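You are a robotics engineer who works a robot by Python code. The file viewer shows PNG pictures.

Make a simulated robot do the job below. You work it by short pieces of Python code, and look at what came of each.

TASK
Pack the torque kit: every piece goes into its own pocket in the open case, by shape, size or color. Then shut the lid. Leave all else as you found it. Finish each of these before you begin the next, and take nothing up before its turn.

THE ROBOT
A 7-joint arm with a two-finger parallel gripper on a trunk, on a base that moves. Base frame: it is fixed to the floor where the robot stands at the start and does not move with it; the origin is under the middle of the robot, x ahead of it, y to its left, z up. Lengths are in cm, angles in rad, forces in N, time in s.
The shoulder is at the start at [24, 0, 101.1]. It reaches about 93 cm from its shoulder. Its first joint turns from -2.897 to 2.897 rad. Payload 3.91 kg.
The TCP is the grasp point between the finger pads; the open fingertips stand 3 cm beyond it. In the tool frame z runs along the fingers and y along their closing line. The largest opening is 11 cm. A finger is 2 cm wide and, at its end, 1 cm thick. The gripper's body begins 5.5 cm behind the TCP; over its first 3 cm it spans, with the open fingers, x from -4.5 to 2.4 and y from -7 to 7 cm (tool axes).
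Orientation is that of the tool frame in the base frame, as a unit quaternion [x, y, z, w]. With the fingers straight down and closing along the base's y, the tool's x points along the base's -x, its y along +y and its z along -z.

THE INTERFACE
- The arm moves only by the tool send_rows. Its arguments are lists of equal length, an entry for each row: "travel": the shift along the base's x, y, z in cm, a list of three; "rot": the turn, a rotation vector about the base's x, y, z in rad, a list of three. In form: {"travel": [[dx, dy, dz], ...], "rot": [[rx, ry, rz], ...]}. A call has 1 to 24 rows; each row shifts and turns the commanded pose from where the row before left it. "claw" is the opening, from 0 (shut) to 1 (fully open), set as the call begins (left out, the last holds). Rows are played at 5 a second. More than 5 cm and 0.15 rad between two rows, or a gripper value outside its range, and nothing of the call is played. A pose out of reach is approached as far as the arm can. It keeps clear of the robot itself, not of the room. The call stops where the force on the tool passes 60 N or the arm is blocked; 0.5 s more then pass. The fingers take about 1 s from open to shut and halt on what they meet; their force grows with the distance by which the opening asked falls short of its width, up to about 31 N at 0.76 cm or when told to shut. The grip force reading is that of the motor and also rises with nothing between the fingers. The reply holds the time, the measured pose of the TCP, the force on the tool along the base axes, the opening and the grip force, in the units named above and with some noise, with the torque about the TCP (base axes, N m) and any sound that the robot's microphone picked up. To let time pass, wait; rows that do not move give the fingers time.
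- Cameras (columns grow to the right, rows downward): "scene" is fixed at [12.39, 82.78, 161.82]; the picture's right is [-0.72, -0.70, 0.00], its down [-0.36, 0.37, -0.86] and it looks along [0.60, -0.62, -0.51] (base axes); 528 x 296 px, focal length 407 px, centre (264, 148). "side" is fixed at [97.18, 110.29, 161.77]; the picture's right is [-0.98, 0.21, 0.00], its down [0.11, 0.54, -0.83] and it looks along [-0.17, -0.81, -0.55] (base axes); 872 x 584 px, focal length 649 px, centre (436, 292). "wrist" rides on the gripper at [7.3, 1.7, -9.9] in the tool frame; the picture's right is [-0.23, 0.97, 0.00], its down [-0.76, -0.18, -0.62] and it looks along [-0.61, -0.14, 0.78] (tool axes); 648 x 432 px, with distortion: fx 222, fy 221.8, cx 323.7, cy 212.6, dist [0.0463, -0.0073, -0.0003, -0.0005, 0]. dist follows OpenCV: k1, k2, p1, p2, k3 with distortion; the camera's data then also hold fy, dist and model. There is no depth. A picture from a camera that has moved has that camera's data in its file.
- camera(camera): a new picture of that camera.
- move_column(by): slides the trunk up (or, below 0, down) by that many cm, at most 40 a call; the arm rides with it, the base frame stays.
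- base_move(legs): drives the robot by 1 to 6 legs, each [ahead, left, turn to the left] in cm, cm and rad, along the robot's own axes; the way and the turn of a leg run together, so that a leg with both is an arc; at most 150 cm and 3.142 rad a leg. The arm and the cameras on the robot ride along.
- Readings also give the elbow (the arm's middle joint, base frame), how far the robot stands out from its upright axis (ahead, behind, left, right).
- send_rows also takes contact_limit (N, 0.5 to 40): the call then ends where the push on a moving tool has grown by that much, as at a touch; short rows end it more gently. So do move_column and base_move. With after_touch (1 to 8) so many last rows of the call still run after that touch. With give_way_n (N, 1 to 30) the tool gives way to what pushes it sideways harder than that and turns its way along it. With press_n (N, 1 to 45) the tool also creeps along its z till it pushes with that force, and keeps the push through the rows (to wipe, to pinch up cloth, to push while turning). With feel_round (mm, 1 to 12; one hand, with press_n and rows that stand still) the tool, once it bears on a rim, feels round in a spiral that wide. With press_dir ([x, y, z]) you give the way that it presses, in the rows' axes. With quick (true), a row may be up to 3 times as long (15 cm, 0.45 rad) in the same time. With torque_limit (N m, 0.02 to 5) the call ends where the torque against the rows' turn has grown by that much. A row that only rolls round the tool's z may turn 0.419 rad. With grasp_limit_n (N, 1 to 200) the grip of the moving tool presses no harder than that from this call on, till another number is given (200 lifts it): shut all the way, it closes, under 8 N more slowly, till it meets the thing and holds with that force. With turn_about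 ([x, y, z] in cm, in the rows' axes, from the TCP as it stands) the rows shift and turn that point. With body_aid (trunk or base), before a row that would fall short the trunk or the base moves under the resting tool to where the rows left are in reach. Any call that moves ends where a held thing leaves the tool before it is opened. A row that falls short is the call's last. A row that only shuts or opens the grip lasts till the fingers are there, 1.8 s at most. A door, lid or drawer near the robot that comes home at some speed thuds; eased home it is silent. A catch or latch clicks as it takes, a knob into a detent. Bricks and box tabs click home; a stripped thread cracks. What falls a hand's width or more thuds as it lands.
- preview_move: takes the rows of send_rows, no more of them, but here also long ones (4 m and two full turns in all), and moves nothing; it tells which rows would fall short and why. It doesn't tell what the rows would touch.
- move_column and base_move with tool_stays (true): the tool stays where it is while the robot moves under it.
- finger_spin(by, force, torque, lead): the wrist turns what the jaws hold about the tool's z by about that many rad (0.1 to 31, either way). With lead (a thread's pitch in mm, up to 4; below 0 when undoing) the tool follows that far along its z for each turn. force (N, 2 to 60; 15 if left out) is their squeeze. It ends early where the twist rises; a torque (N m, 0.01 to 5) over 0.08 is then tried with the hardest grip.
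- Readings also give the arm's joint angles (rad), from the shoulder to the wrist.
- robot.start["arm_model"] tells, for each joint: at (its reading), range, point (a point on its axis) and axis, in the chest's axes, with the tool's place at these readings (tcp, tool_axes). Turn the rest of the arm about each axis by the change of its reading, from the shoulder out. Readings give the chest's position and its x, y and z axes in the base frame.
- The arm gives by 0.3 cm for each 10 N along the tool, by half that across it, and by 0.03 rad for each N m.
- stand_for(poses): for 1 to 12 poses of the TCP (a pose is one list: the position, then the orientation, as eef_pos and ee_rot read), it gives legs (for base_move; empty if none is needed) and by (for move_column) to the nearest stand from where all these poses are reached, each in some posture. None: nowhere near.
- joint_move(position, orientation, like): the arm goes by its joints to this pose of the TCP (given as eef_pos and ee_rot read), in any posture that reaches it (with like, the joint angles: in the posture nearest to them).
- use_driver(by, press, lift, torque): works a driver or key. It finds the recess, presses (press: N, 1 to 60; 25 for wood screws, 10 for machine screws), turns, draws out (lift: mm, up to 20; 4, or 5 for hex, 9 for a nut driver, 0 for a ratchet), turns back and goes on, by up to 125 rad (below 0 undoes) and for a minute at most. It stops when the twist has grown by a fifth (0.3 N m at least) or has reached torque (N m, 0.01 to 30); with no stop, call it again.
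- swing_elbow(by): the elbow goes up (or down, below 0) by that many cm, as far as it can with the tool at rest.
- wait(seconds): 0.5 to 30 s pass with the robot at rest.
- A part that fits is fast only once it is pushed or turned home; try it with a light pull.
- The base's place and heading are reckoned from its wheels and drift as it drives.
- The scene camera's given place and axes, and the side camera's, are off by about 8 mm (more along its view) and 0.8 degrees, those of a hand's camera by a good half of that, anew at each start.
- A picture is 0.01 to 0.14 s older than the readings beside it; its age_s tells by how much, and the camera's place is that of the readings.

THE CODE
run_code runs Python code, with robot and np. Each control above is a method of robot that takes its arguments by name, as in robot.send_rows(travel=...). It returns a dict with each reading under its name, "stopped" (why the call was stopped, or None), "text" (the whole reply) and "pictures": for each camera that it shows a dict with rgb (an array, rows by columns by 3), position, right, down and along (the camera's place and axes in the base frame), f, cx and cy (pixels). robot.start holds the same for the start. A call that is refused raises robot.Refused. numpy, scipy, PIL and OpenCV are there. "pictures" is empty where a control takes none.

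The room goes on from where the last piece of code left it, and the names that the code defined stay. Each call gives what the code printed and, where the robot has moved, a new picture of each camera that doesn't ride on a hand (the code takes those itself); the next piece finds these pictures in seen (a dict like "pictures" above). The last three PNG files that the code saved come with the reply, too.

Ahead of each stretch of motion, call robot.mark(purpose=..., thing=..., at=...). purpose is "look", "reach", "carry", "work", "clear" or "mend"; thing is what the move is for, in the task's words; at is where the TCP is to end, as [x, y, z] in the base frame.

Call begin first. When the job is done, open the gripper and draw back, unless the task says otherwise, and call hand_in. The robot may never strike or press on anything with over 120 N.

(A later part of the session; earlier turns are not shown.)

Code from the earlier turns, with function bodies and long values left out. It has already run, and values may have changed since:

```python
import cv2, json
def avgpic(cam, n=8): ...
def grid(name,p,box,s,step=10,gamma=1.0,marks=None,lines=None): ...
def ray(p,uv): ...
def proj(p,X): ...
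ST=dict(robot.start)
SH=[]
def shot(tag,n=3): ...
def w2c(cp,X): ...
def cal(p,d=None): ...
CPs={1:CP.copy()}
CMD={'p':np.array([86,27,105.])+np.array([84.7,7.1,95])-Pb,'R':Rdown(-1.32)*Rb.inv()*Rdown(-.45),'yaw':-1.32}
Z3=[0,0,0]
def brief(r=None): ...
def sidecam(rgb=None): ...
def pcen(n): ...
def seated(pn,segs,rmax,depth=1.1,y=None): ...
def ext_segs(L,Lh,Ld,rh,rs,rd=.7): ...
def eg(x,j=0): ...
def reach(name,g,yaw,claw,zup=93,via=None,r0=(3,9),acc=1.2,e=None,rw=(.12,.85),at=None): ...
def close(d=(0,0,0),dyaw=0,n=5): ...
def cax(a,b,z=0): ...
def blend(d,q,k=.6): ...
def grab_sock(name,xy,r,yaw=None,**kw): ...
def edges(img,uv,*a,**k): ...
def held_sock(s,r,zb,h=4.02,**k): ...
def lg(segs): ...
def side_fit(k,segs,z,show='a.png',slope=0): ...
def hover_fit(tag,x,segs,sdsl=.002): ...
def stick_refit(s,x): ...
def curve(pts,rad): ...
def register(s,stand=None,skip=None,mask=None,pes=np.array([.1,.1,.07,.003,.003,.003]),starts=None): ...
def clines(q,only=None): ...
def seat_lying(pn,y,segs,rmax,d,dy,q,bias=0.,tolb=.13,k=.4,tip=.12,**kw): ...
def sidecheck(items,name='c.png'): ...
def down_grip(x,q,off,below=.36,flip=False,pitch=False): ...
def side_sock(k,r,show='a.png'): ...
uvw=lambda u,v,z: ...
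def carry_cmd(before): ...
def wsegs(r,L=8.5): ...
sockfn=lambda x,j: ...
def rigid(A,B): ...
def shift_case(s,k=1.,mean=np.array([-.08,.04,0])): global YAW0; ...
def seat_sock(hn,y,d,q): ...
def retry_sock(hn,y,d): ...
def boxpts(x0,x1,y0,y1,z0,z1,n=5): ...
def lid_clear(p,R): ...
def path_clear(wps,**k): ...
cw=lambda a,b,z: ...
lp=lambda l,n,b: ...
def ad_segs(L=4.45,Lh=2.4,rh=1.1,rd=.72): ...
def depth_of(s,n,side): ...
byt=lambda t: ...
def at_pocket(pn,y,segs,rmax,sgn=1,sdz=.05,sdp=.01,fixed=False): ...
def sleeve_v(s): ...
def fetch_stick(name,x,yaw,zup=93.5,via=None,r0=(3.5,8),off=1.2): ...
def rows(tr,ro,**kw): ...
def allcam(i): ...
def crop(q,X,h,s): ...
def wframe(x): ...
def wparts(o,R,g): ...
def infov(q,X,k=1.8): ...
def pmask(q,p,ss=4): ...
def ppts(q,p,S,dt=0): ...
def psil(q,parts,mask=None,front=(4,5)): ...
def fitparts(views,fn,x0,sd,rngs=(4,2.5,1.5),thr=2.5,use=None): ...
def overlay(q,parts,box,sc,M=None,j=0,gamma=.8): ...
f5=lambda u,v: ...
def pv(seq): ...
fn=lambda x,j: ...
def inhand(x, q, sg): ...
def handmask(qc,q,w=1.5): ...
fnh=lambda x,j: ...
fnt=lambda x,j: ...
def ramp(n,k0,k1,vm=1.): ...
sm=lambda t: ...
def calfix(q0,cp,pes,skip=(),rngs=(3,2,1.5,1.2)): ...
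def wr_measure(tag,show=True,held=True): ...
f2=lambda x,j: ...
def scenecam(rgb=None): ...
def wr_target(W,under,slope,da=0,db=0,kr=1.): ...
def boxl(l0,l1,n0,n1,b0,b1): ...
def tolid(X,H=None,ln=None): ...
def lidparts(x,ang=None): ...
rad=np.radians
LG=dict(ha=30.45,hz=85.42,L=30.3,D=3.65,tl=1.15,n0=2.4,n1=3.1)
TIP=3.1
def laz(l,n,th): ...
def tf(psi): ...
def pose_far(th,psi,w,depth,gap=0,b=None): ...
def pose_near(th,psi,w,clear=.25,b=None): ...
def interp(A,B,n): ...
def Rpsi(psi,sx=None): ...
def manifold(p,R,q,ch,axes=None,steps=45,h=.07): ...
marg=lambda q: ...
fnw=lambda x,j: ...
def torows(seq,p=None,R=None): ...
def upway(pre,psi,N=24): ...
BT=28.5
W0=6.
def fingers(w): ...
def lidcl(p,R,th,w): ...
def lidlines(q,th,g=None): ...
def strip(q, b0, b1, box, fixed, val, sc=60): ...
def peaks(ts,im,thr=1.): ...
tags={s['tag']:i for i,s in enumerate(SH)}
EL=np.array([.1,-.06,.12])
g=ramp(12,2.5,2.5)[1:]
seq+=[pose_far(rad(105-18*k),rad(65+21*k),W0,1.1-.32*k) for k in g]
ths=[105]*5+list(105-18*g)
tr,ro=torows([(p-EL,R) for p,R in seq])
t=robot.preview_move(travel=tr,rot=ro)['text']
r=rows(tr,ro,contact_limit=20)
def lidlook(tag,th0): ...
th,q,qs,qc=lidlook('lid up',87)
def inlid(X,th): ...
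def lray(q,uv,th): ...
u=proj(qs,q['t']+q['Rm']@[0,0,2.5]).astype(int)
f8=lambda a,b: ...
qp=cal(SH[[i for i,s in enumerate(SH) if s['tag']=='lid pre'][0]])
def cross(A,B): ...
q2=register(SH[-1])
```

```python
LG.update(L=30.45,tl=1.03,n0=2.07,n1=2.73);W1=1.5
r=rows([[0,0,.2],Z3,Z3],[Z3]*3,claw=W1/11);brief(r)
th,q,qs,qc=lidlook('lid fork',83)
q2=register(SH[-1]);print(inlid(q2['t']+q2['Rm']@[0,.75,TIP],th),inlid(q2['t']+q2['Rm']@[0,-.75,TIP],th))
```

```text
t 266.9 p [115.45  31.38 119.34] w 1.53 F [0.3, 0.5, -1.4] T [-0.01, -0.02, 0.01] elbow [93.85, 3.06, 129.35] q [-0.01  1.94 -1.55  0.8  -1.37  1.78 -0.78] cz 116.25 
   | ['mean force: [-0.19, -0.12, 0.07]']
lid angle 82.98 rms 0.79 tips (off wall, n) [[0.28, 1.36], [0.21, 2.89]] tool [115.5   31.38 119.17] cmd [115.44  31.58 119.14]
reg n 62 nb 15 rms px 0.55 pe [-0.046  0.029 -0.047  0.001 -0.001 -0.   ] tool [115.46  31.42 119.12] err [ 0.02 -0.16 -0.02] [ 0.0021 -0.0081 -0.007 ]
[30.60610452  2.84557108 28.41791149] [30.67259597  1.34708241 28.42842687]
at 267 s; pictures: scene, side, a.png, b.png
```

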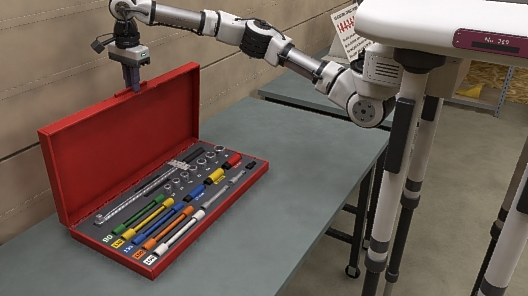

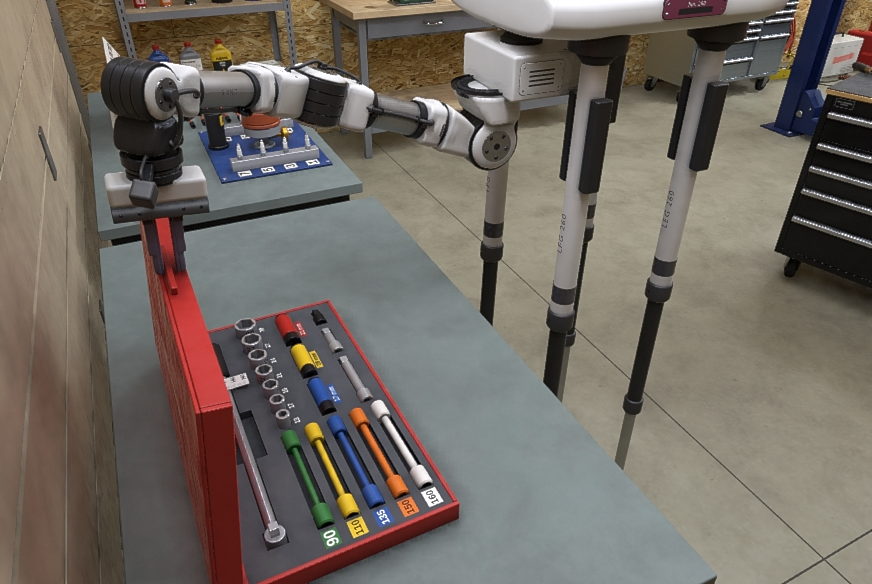

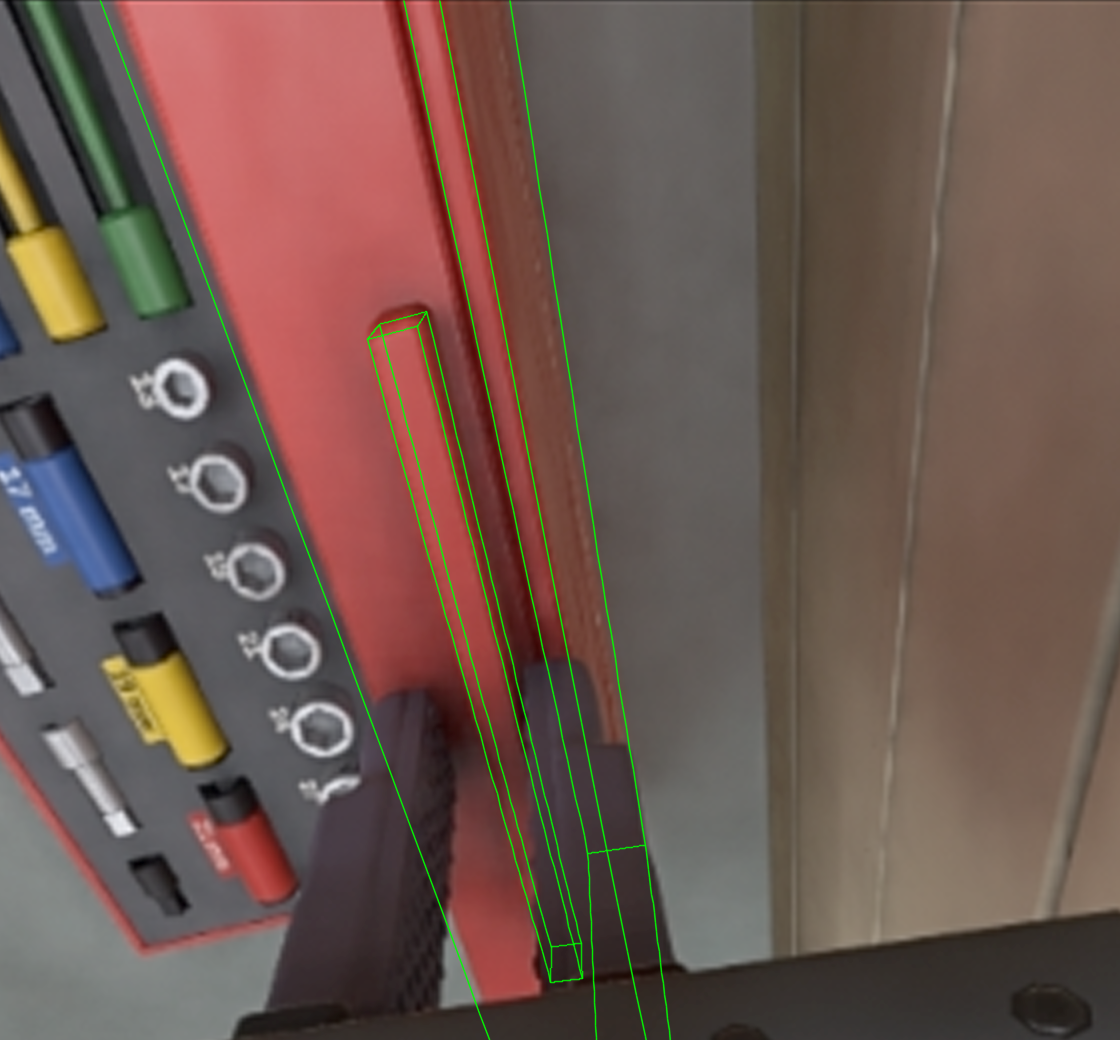

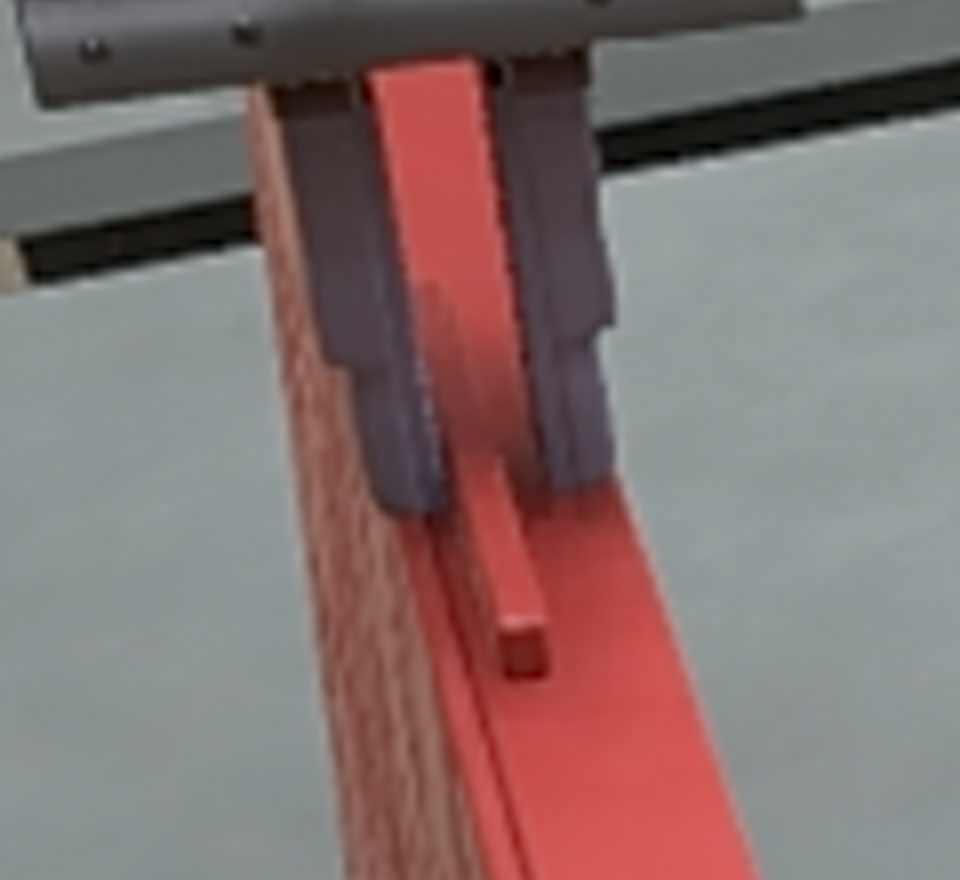

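```python
def pose_mid(th,psi,l=30.65,n=2.12):
    t,f=tf(psi);p=laz(l,n,th)+TIP*t;return cw(p[0],BT,p[1]),Rpsi(psi)
EL=np.array([.04,-.12,.03]);p0,R0=pose_mid(rad(83),rad(86));mis=CMD['p']-(p0-EL);print(mis,(R0*CMD['R'].inv()).magnitude())
g=ramp(15,4,3.5)[1:];seq=[]
for k in g:
    p,R=pose_mid(rad(83-31*k),rad(86-33*k));seq.append((p-EL+mis*(1-min(1,3*k)),R))
tr,ro=torows(seq);t=robot.preview_move(travel=tr,rot=ro)['text'];print(t,np.linalg.norm(tr,axis=1).max());assert 'every row' in t
robot.mark(purpose='work',thing='lid',at=[float(v) for v in pose_near(0,rad(48),5)[0]])
r=rows(tr+[Z3]*2,ro+[Z3]*2);brief(r)
th,q,qs,qc=lidlook('lid 52',52)
```

```text
[-0.02011773 -0.04979118  0.03659369] 1.2177786601381159e-16
every row is in reach 1.6044951573361899
t 270.4 p [ 98.85  27.22 113.31] w 1.56 F [-0.5, -0.7, -0.9] T [-0.02, 0.03, 0.01] elbow [95.04, -11.18, 128.91] q [ 0.4   1.92 -1.39  2.07 -1.83  1.61  0.08] cz 116.14 
   | ['mean force: [-0.46, -0.82, -1.2]']
lid angle 50.73 rms 0.74 tips (off wall, n) [[-0.0, 2.29], [-0.06, 3.85]] tool [ 99.15  27.23 113.32] cmd [ 98.78  27.36 113.26]
at 270 s; pictures: scene, side, a.png, b.png
```

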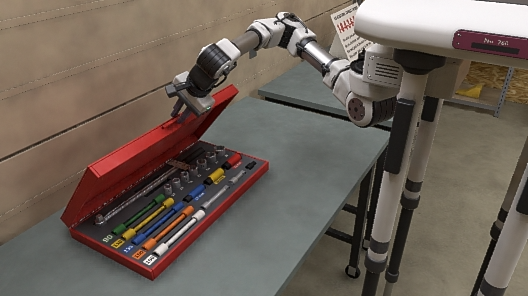

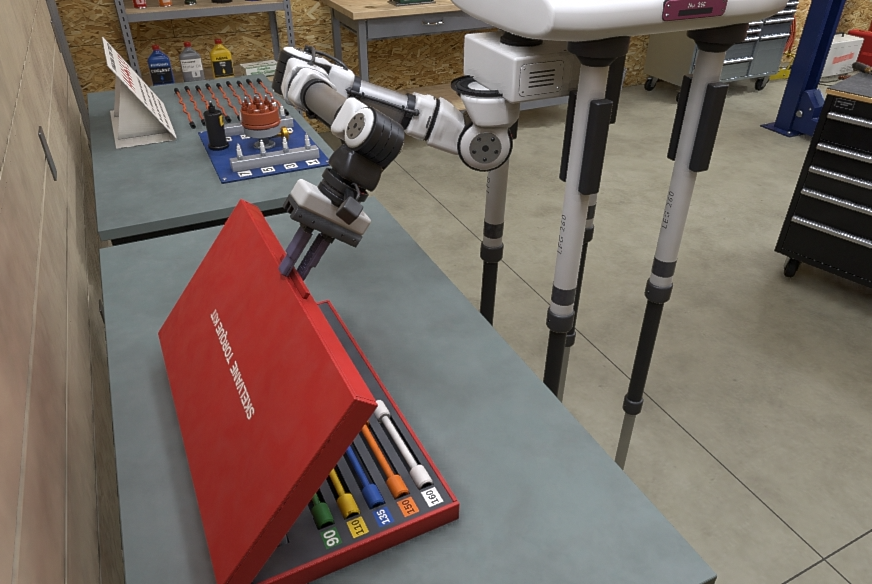

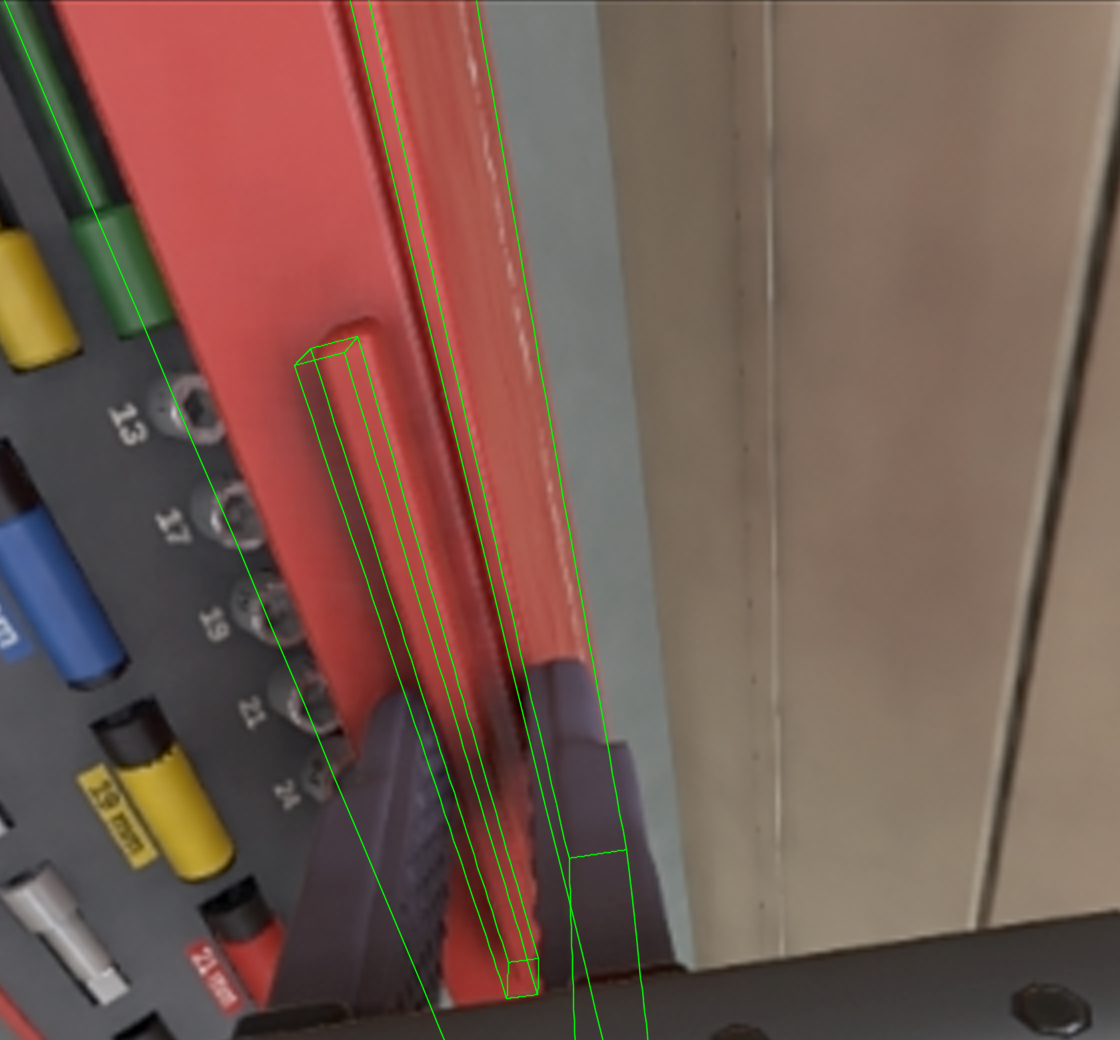

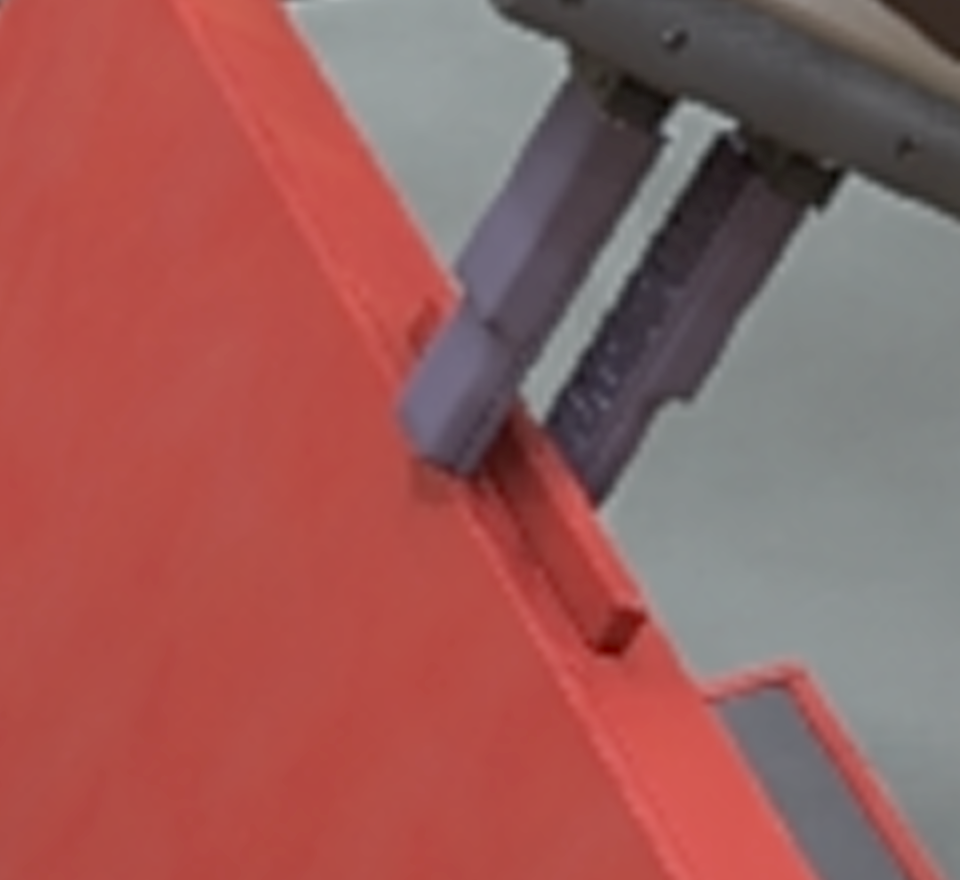

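```python
LG.update(L=30.43);W2=5.2;EL=np.array([.1,-.12,.04])
t0=47.6;p0,R0=pose_near(rad(t0),rad(53),W2,.22);mis=CMD['p']-(p0-EL);print('mismatch',mis.round(2),inlid(CMD['p']+EL+CMD['R'].apply([0,-W2/2,TIP]),rad(t0)).round(2))
v=np.array([.25,.6,1.1,1.7,2.4,3,3.3,3.4,3.4,3.4,3.4,3.4,3.3,3.1,2.8,2.4,2,1.6,1.3,1,.8,.7,.6,.5]);ths=t0-np.cumsum(v)/v.sum()*(t0+1.3);print(ths.round(1))
seq=[]
for k,a in enumerate(ths):
    u_=np.clip((t0-a)/t0,0,1);p,R=pose_near(rad(a),rad(53-8*u_),W2,.22);seq.append((p-EL+mis*max(0,1-u_*5),R))
cl=np.array([lidcl(p+EL,R,rad(max(a,0)),W2) for (p,R),a in zip(seq,ths)]);print(cl[:,0].round(2),cl[:,2].min())
print('far tip n at end',inlid(seq[-1][0]+EL+seq[-1][1].apply([0,W2/2,TIP]),0).round(2),'near',inlid(seq[-1][0]+EL+seq[-1][1].apply([0,-W2/2,TIP]),0).round(2))
tr,ro=torows(seq);t=robot.preview_move(travel=tr,rot=ro)['text'];print(t,np.linalg.norm(tr,axis=1).max());assert 'every row' in t and np.linalg.norm(mis)<.6 and cl[:,0].min()>-.1
r=rows(tr,ro,claw=W2/11);brief(r);print(r['text'])
th,q,qs,qc=lidlook('lid down',0)
```

```text
mismatch [-0.02 -0.02 -0.07] [30.61  1.93 28.49]
[47.4 46.8 45.7 44.  41.6 38.7 35.4 32.  28.7 25.3 21.9 18.6 15.3 12.2  9.5  7.1  5.1  3.5  2.3  1.3  0.5 -0.2 -0.8 -1.3]
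[0.07 0.06 0.06 0.05 0.03 0.01 0.01 0.02 0.02 0.04 0.05 0.06 0.08 0.11 0.13 0.15 0.18 0.18 0.18 0.18 0.18 0.19 0.2  0.2 ] 3.3942398931520046
far tip n at end [26.99  4.2  28.5 ] near [30.67  0.53 28.5 ]
every row is in reach 1.8687817259892787
t 275.5 p [87.25 24.17 89.93] w 5.16 F [-0.6, 0.2, 0.2] T [0.02, 0.02, 0.0] elbow [97.4, -2.22, 118.77] q [ 0.13  1.68 -2.02  2.4  -2.44  1.72  0.75] cz 116.27 
time: 275.5
eef_pos: [87.25, 24.17, 89.93]
ee_rot: [0.568, 0.729, 0.303, 0.234]
force: [-0.6, 0.2, 0.2]
ft_torque: [0.02, 0.02, 0.0]
gripper_width: 5.16
gripper_force: 0.1
joint angles: [0.134, 1.679, -2.019, 2.4, -2.435, 1.716, 0.747]
elbow: [97.4, -2.22, 118.77]
joints allow a turn about the tool's z of: [2.793, -4.014]
trunk travel left (down, up): [-67.8, 0.5]
robot x, y, heading: [38.66, -11.88, 0.193]
stands out: [66.8, 34.0, 35.9, 34.0]
chest position: [51.92, -9.6, 116.27]
chest axes: [[0.9805, 0.1964, 0.0], [-0.1964, 0.9805, 0.0], [0.0, 0.0, 1.0]]
lid angle -0.16 rms 0.74 tips (off wall, n) [[0.04, 0.46], [-3.62, 4.1]] tool [87.42 24.29 89.75] cmd [87.14 24.39 89.88]
at 276 s; pictures: scene, side, a.png, b.png
```

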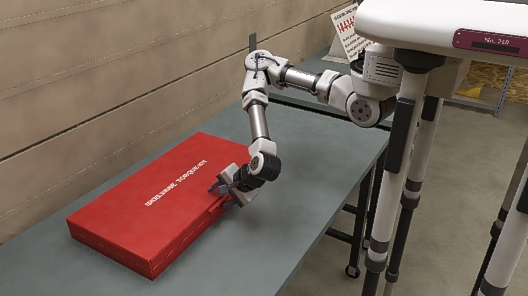

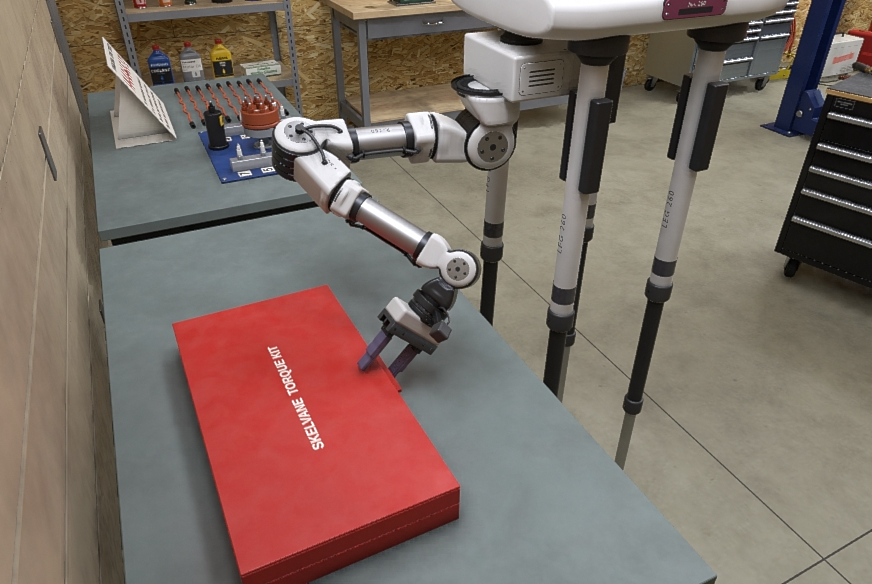

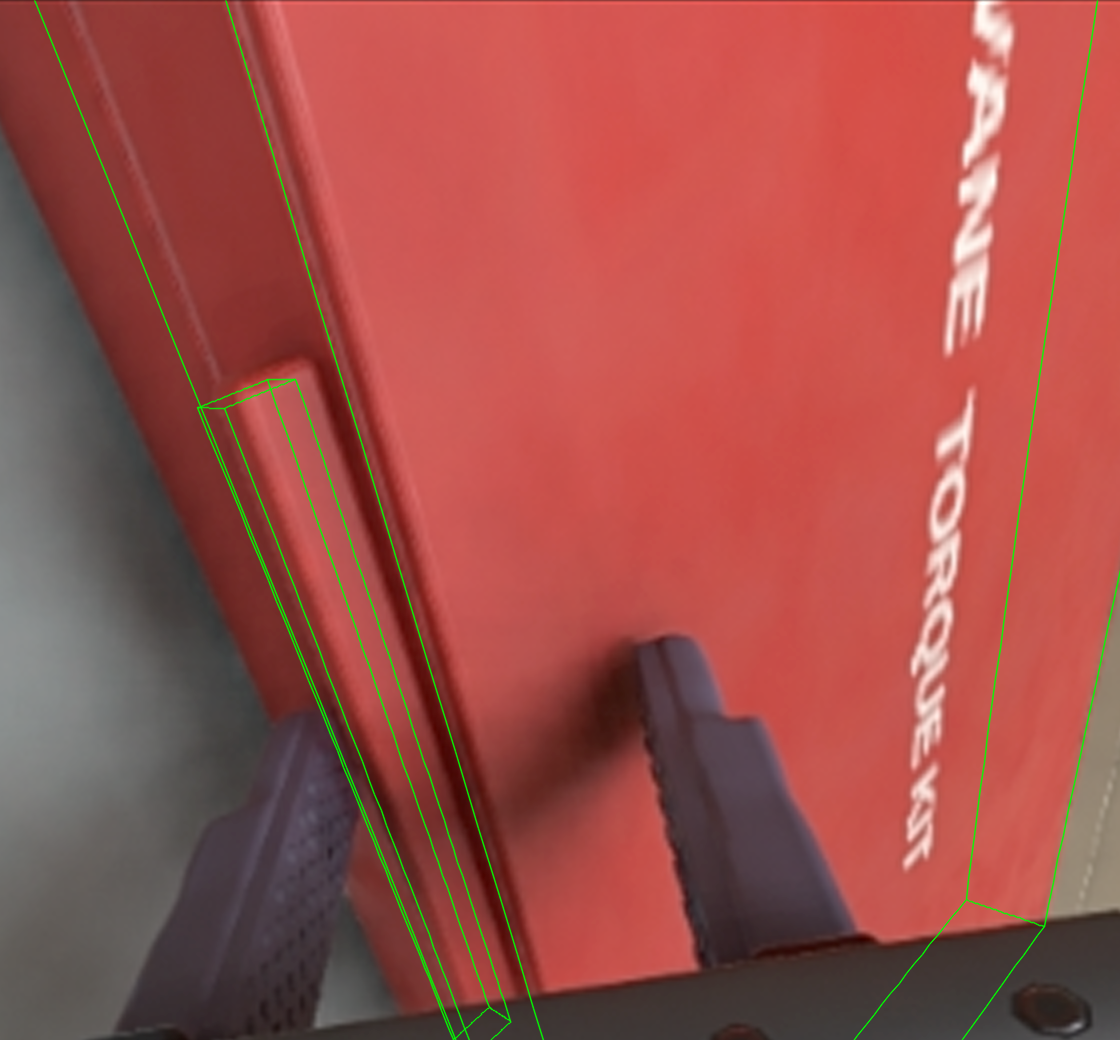

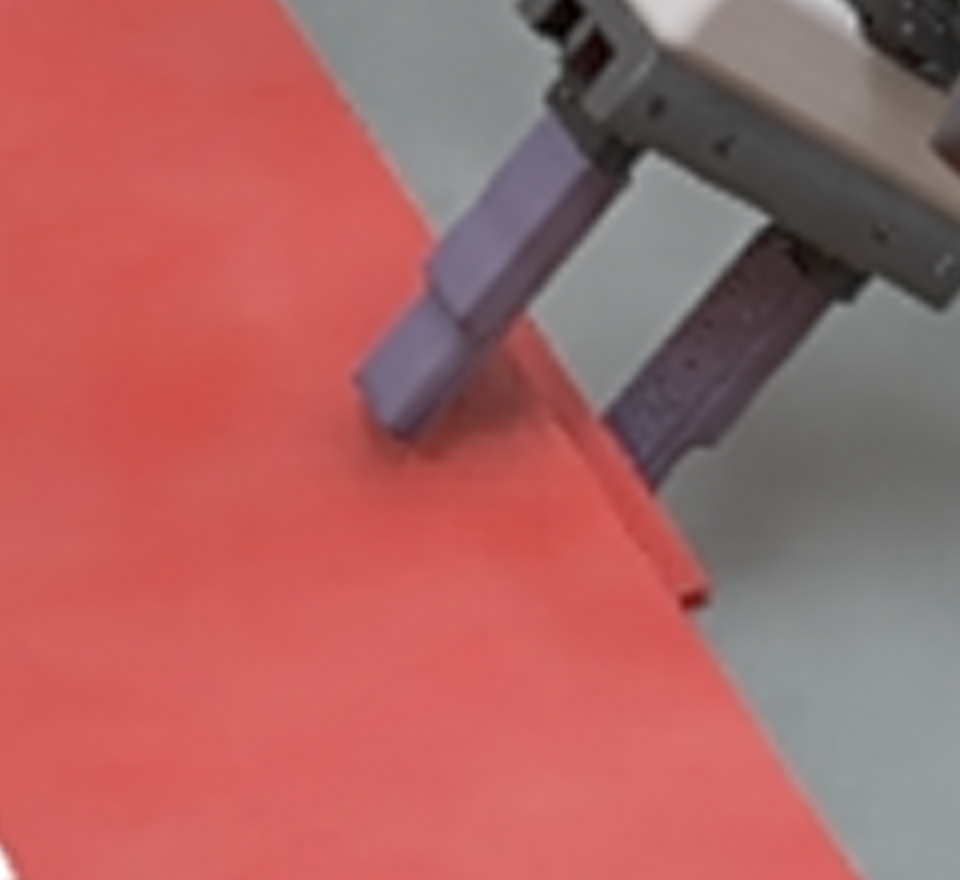

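```python
grid('c.png',qs,(230,470,480,584),5.5,step=0,gamma=.6)
a0,b0=w2c(CPs[2],CMD['p']);z0=CMD['p'][2];g=ramp(10,2.5,3)[1:]
B3=lambda k,p0,p1,p2:(1-k)**2*np.array(p0)+2*k*(1-k)*np.array(p1)+k*k*np.array(p2)
seq=[(cw(*(lambda p:(p[0],b0,p[1]))(B3(k,(a0,z0),(a0-5,z0+5),(a0-5.5,z0+17)))),Rpsi(rad(45+35*k**1.3))) for k in g]
print([round(float(lidcl(p+EL,R,0,11)[0]),1) for p,R in seq],[round(float(lidcl(p+EL,R,0,W2)[0]),1) for p,R in seq],min(lidcl(p+EL,R,0,11)[2] for p,R in [(CMD['p'],CMD['R'])]+seq))
tr,ro=torows(seq);t=robot.preview_move(travel=tr,rot=ro)['text'];print(t,np.linalg.norm(ro,axis=1).max());assert 'every row' in t and abs(np.degrees(th))<.6
robot.mark(purpose='clear',thing='lid',at=[float(v) for v in seq[-1][0]])
r=rows(tr,ro,claw=1.);brief(r)
th,q,qs,qc=lidlook('end',0)
grid('a.png',q,(0,0,648,432),2,step=0,gamma=.8);grid('b.png',qc,(55,120,275,290),6,step=0,gamma=.65)
```

```text
[2.8, 3.4, 4.1, 5.5, 7.5, 9.8, 11.9, 13.9, 15.2, 15.7] [0.5, 0.5, 1.9, 4.1, 6.4, 8.8, 11.2, 13.5, 14.9, 15.5] 1.3436302277110173
every row is in reach 0.09614347159116536
t 278.1 p [ 81.81  22.82 107.42] w 10.96 F [0.0, 0.6, -0.4] T [0.02, 0.04, 0.01] elbow [96.97, -8.78, 124.29] q [ 0.34  1.77 -1.31  2.3  -1.41  1.69  0.37] cz 116.22 
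lid angle -0.35 rms 0.78 tips (off wall, n) [[10.76, 18.0], [-0.05, 19.84]] tool [ 82.01  22.86 107.12] cmd [ 81.81  23.03 106.88]
at 278 s; pictures: scene, side, c.png, a.png, b.png
```

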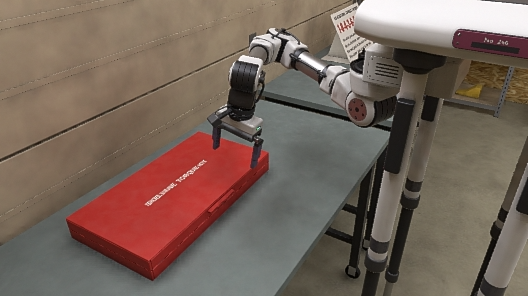

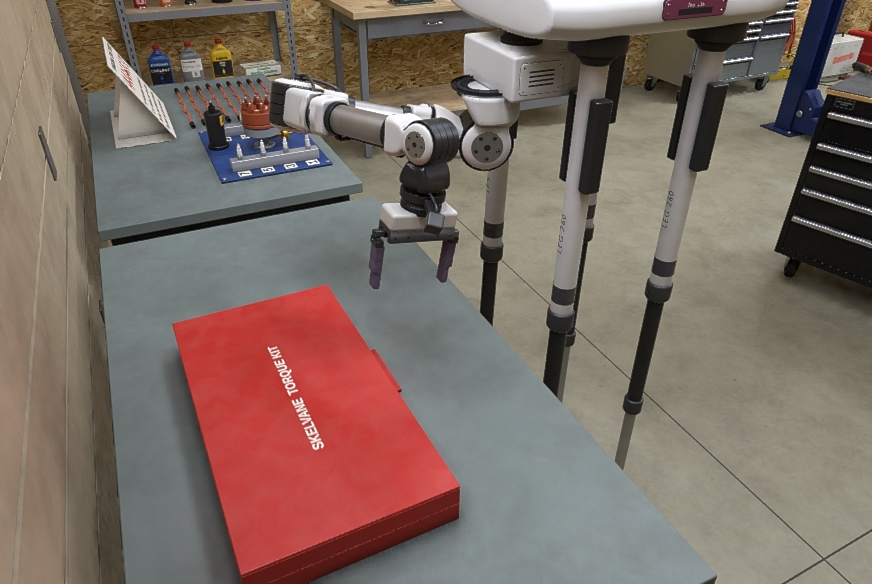

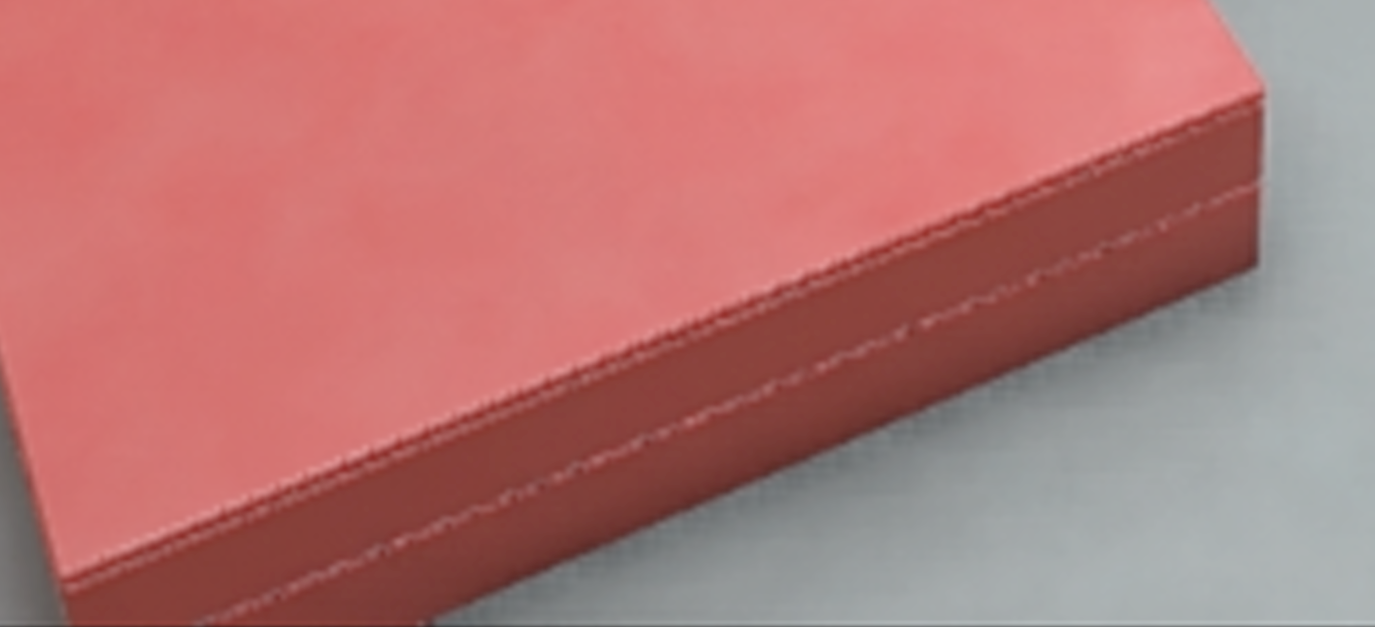

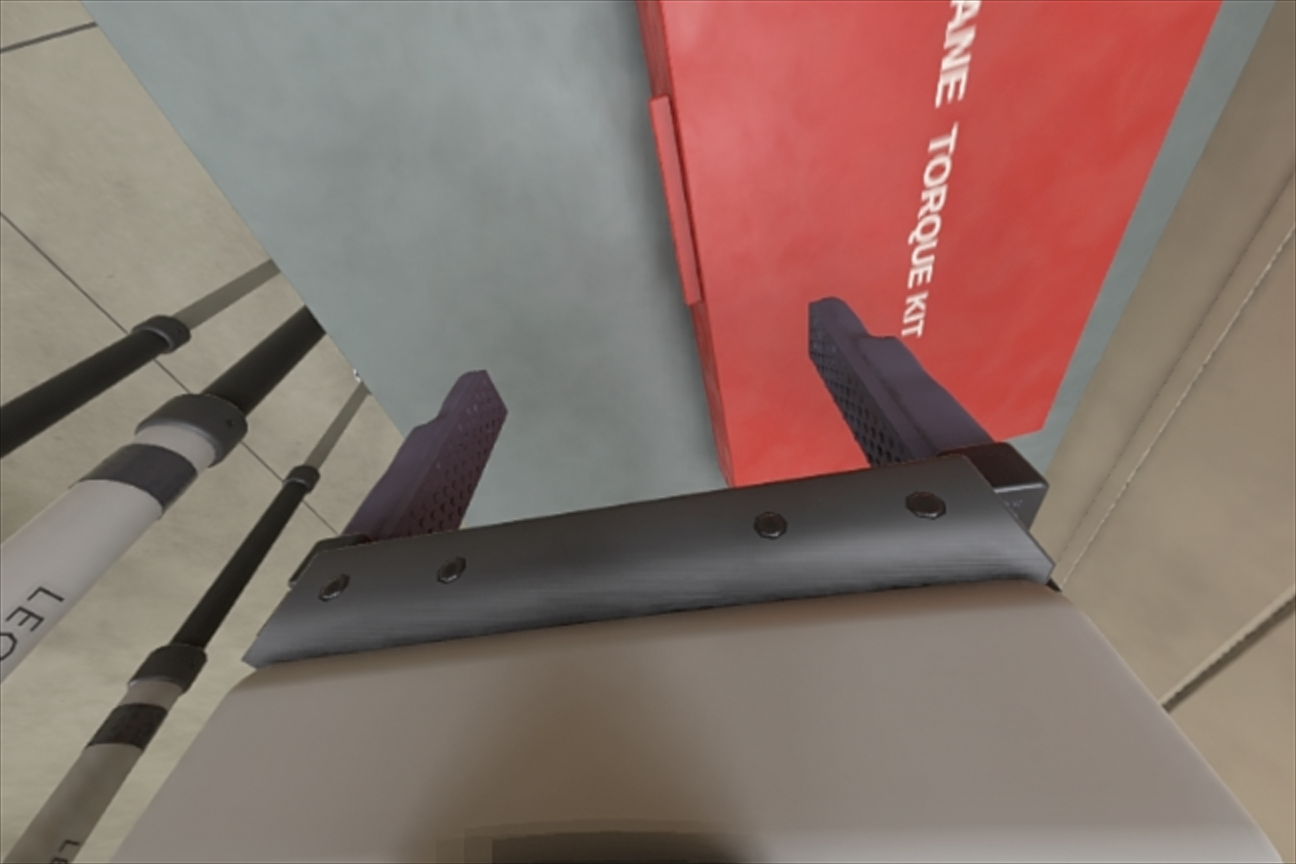

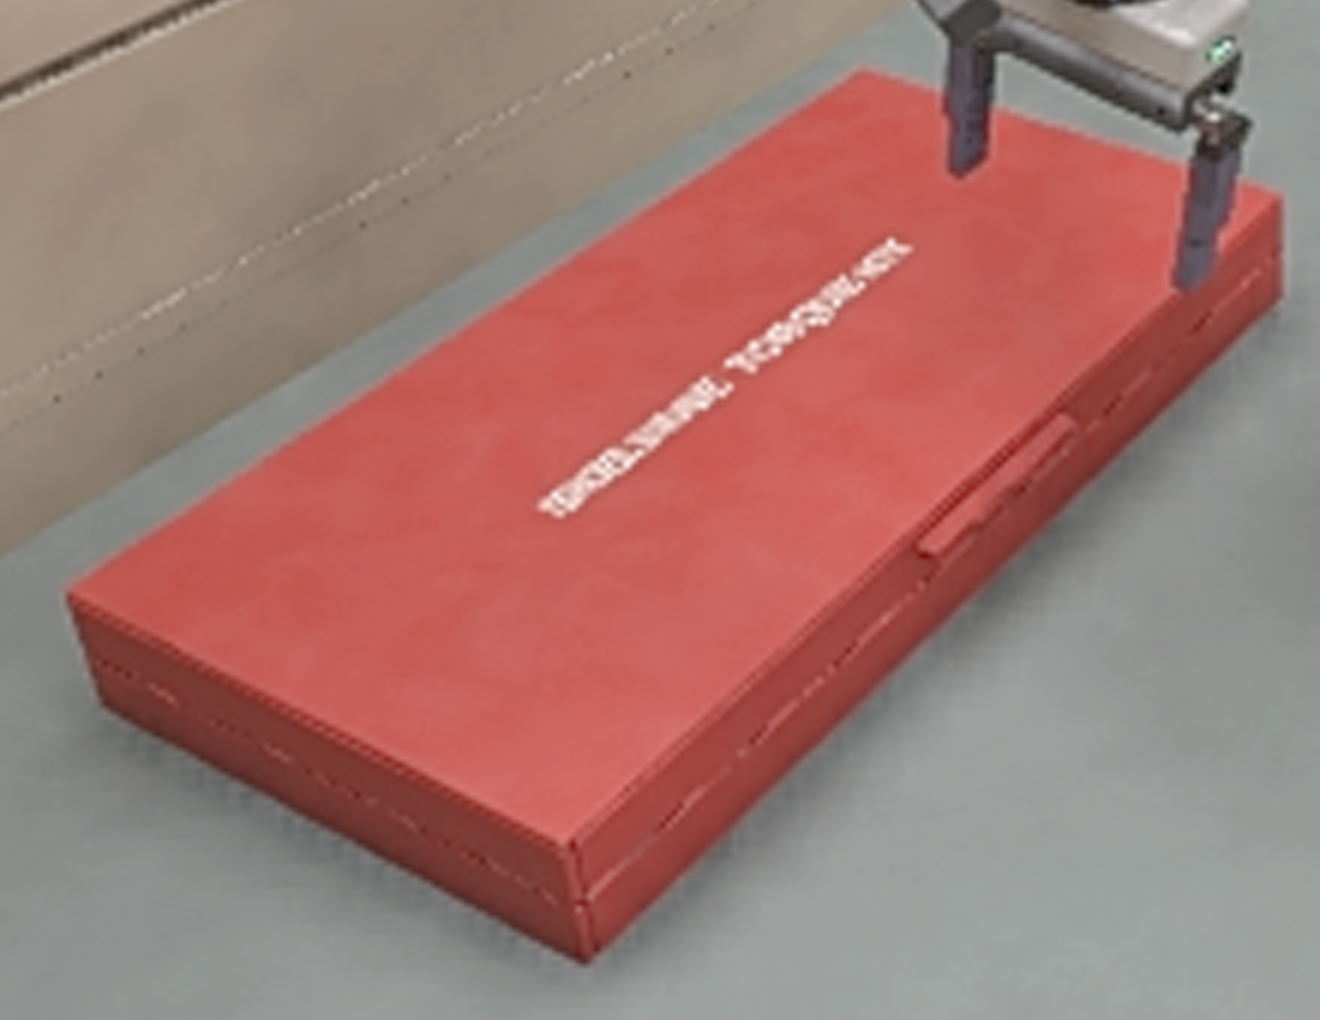

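Request:
hand_in()

```text
Handed in.
```

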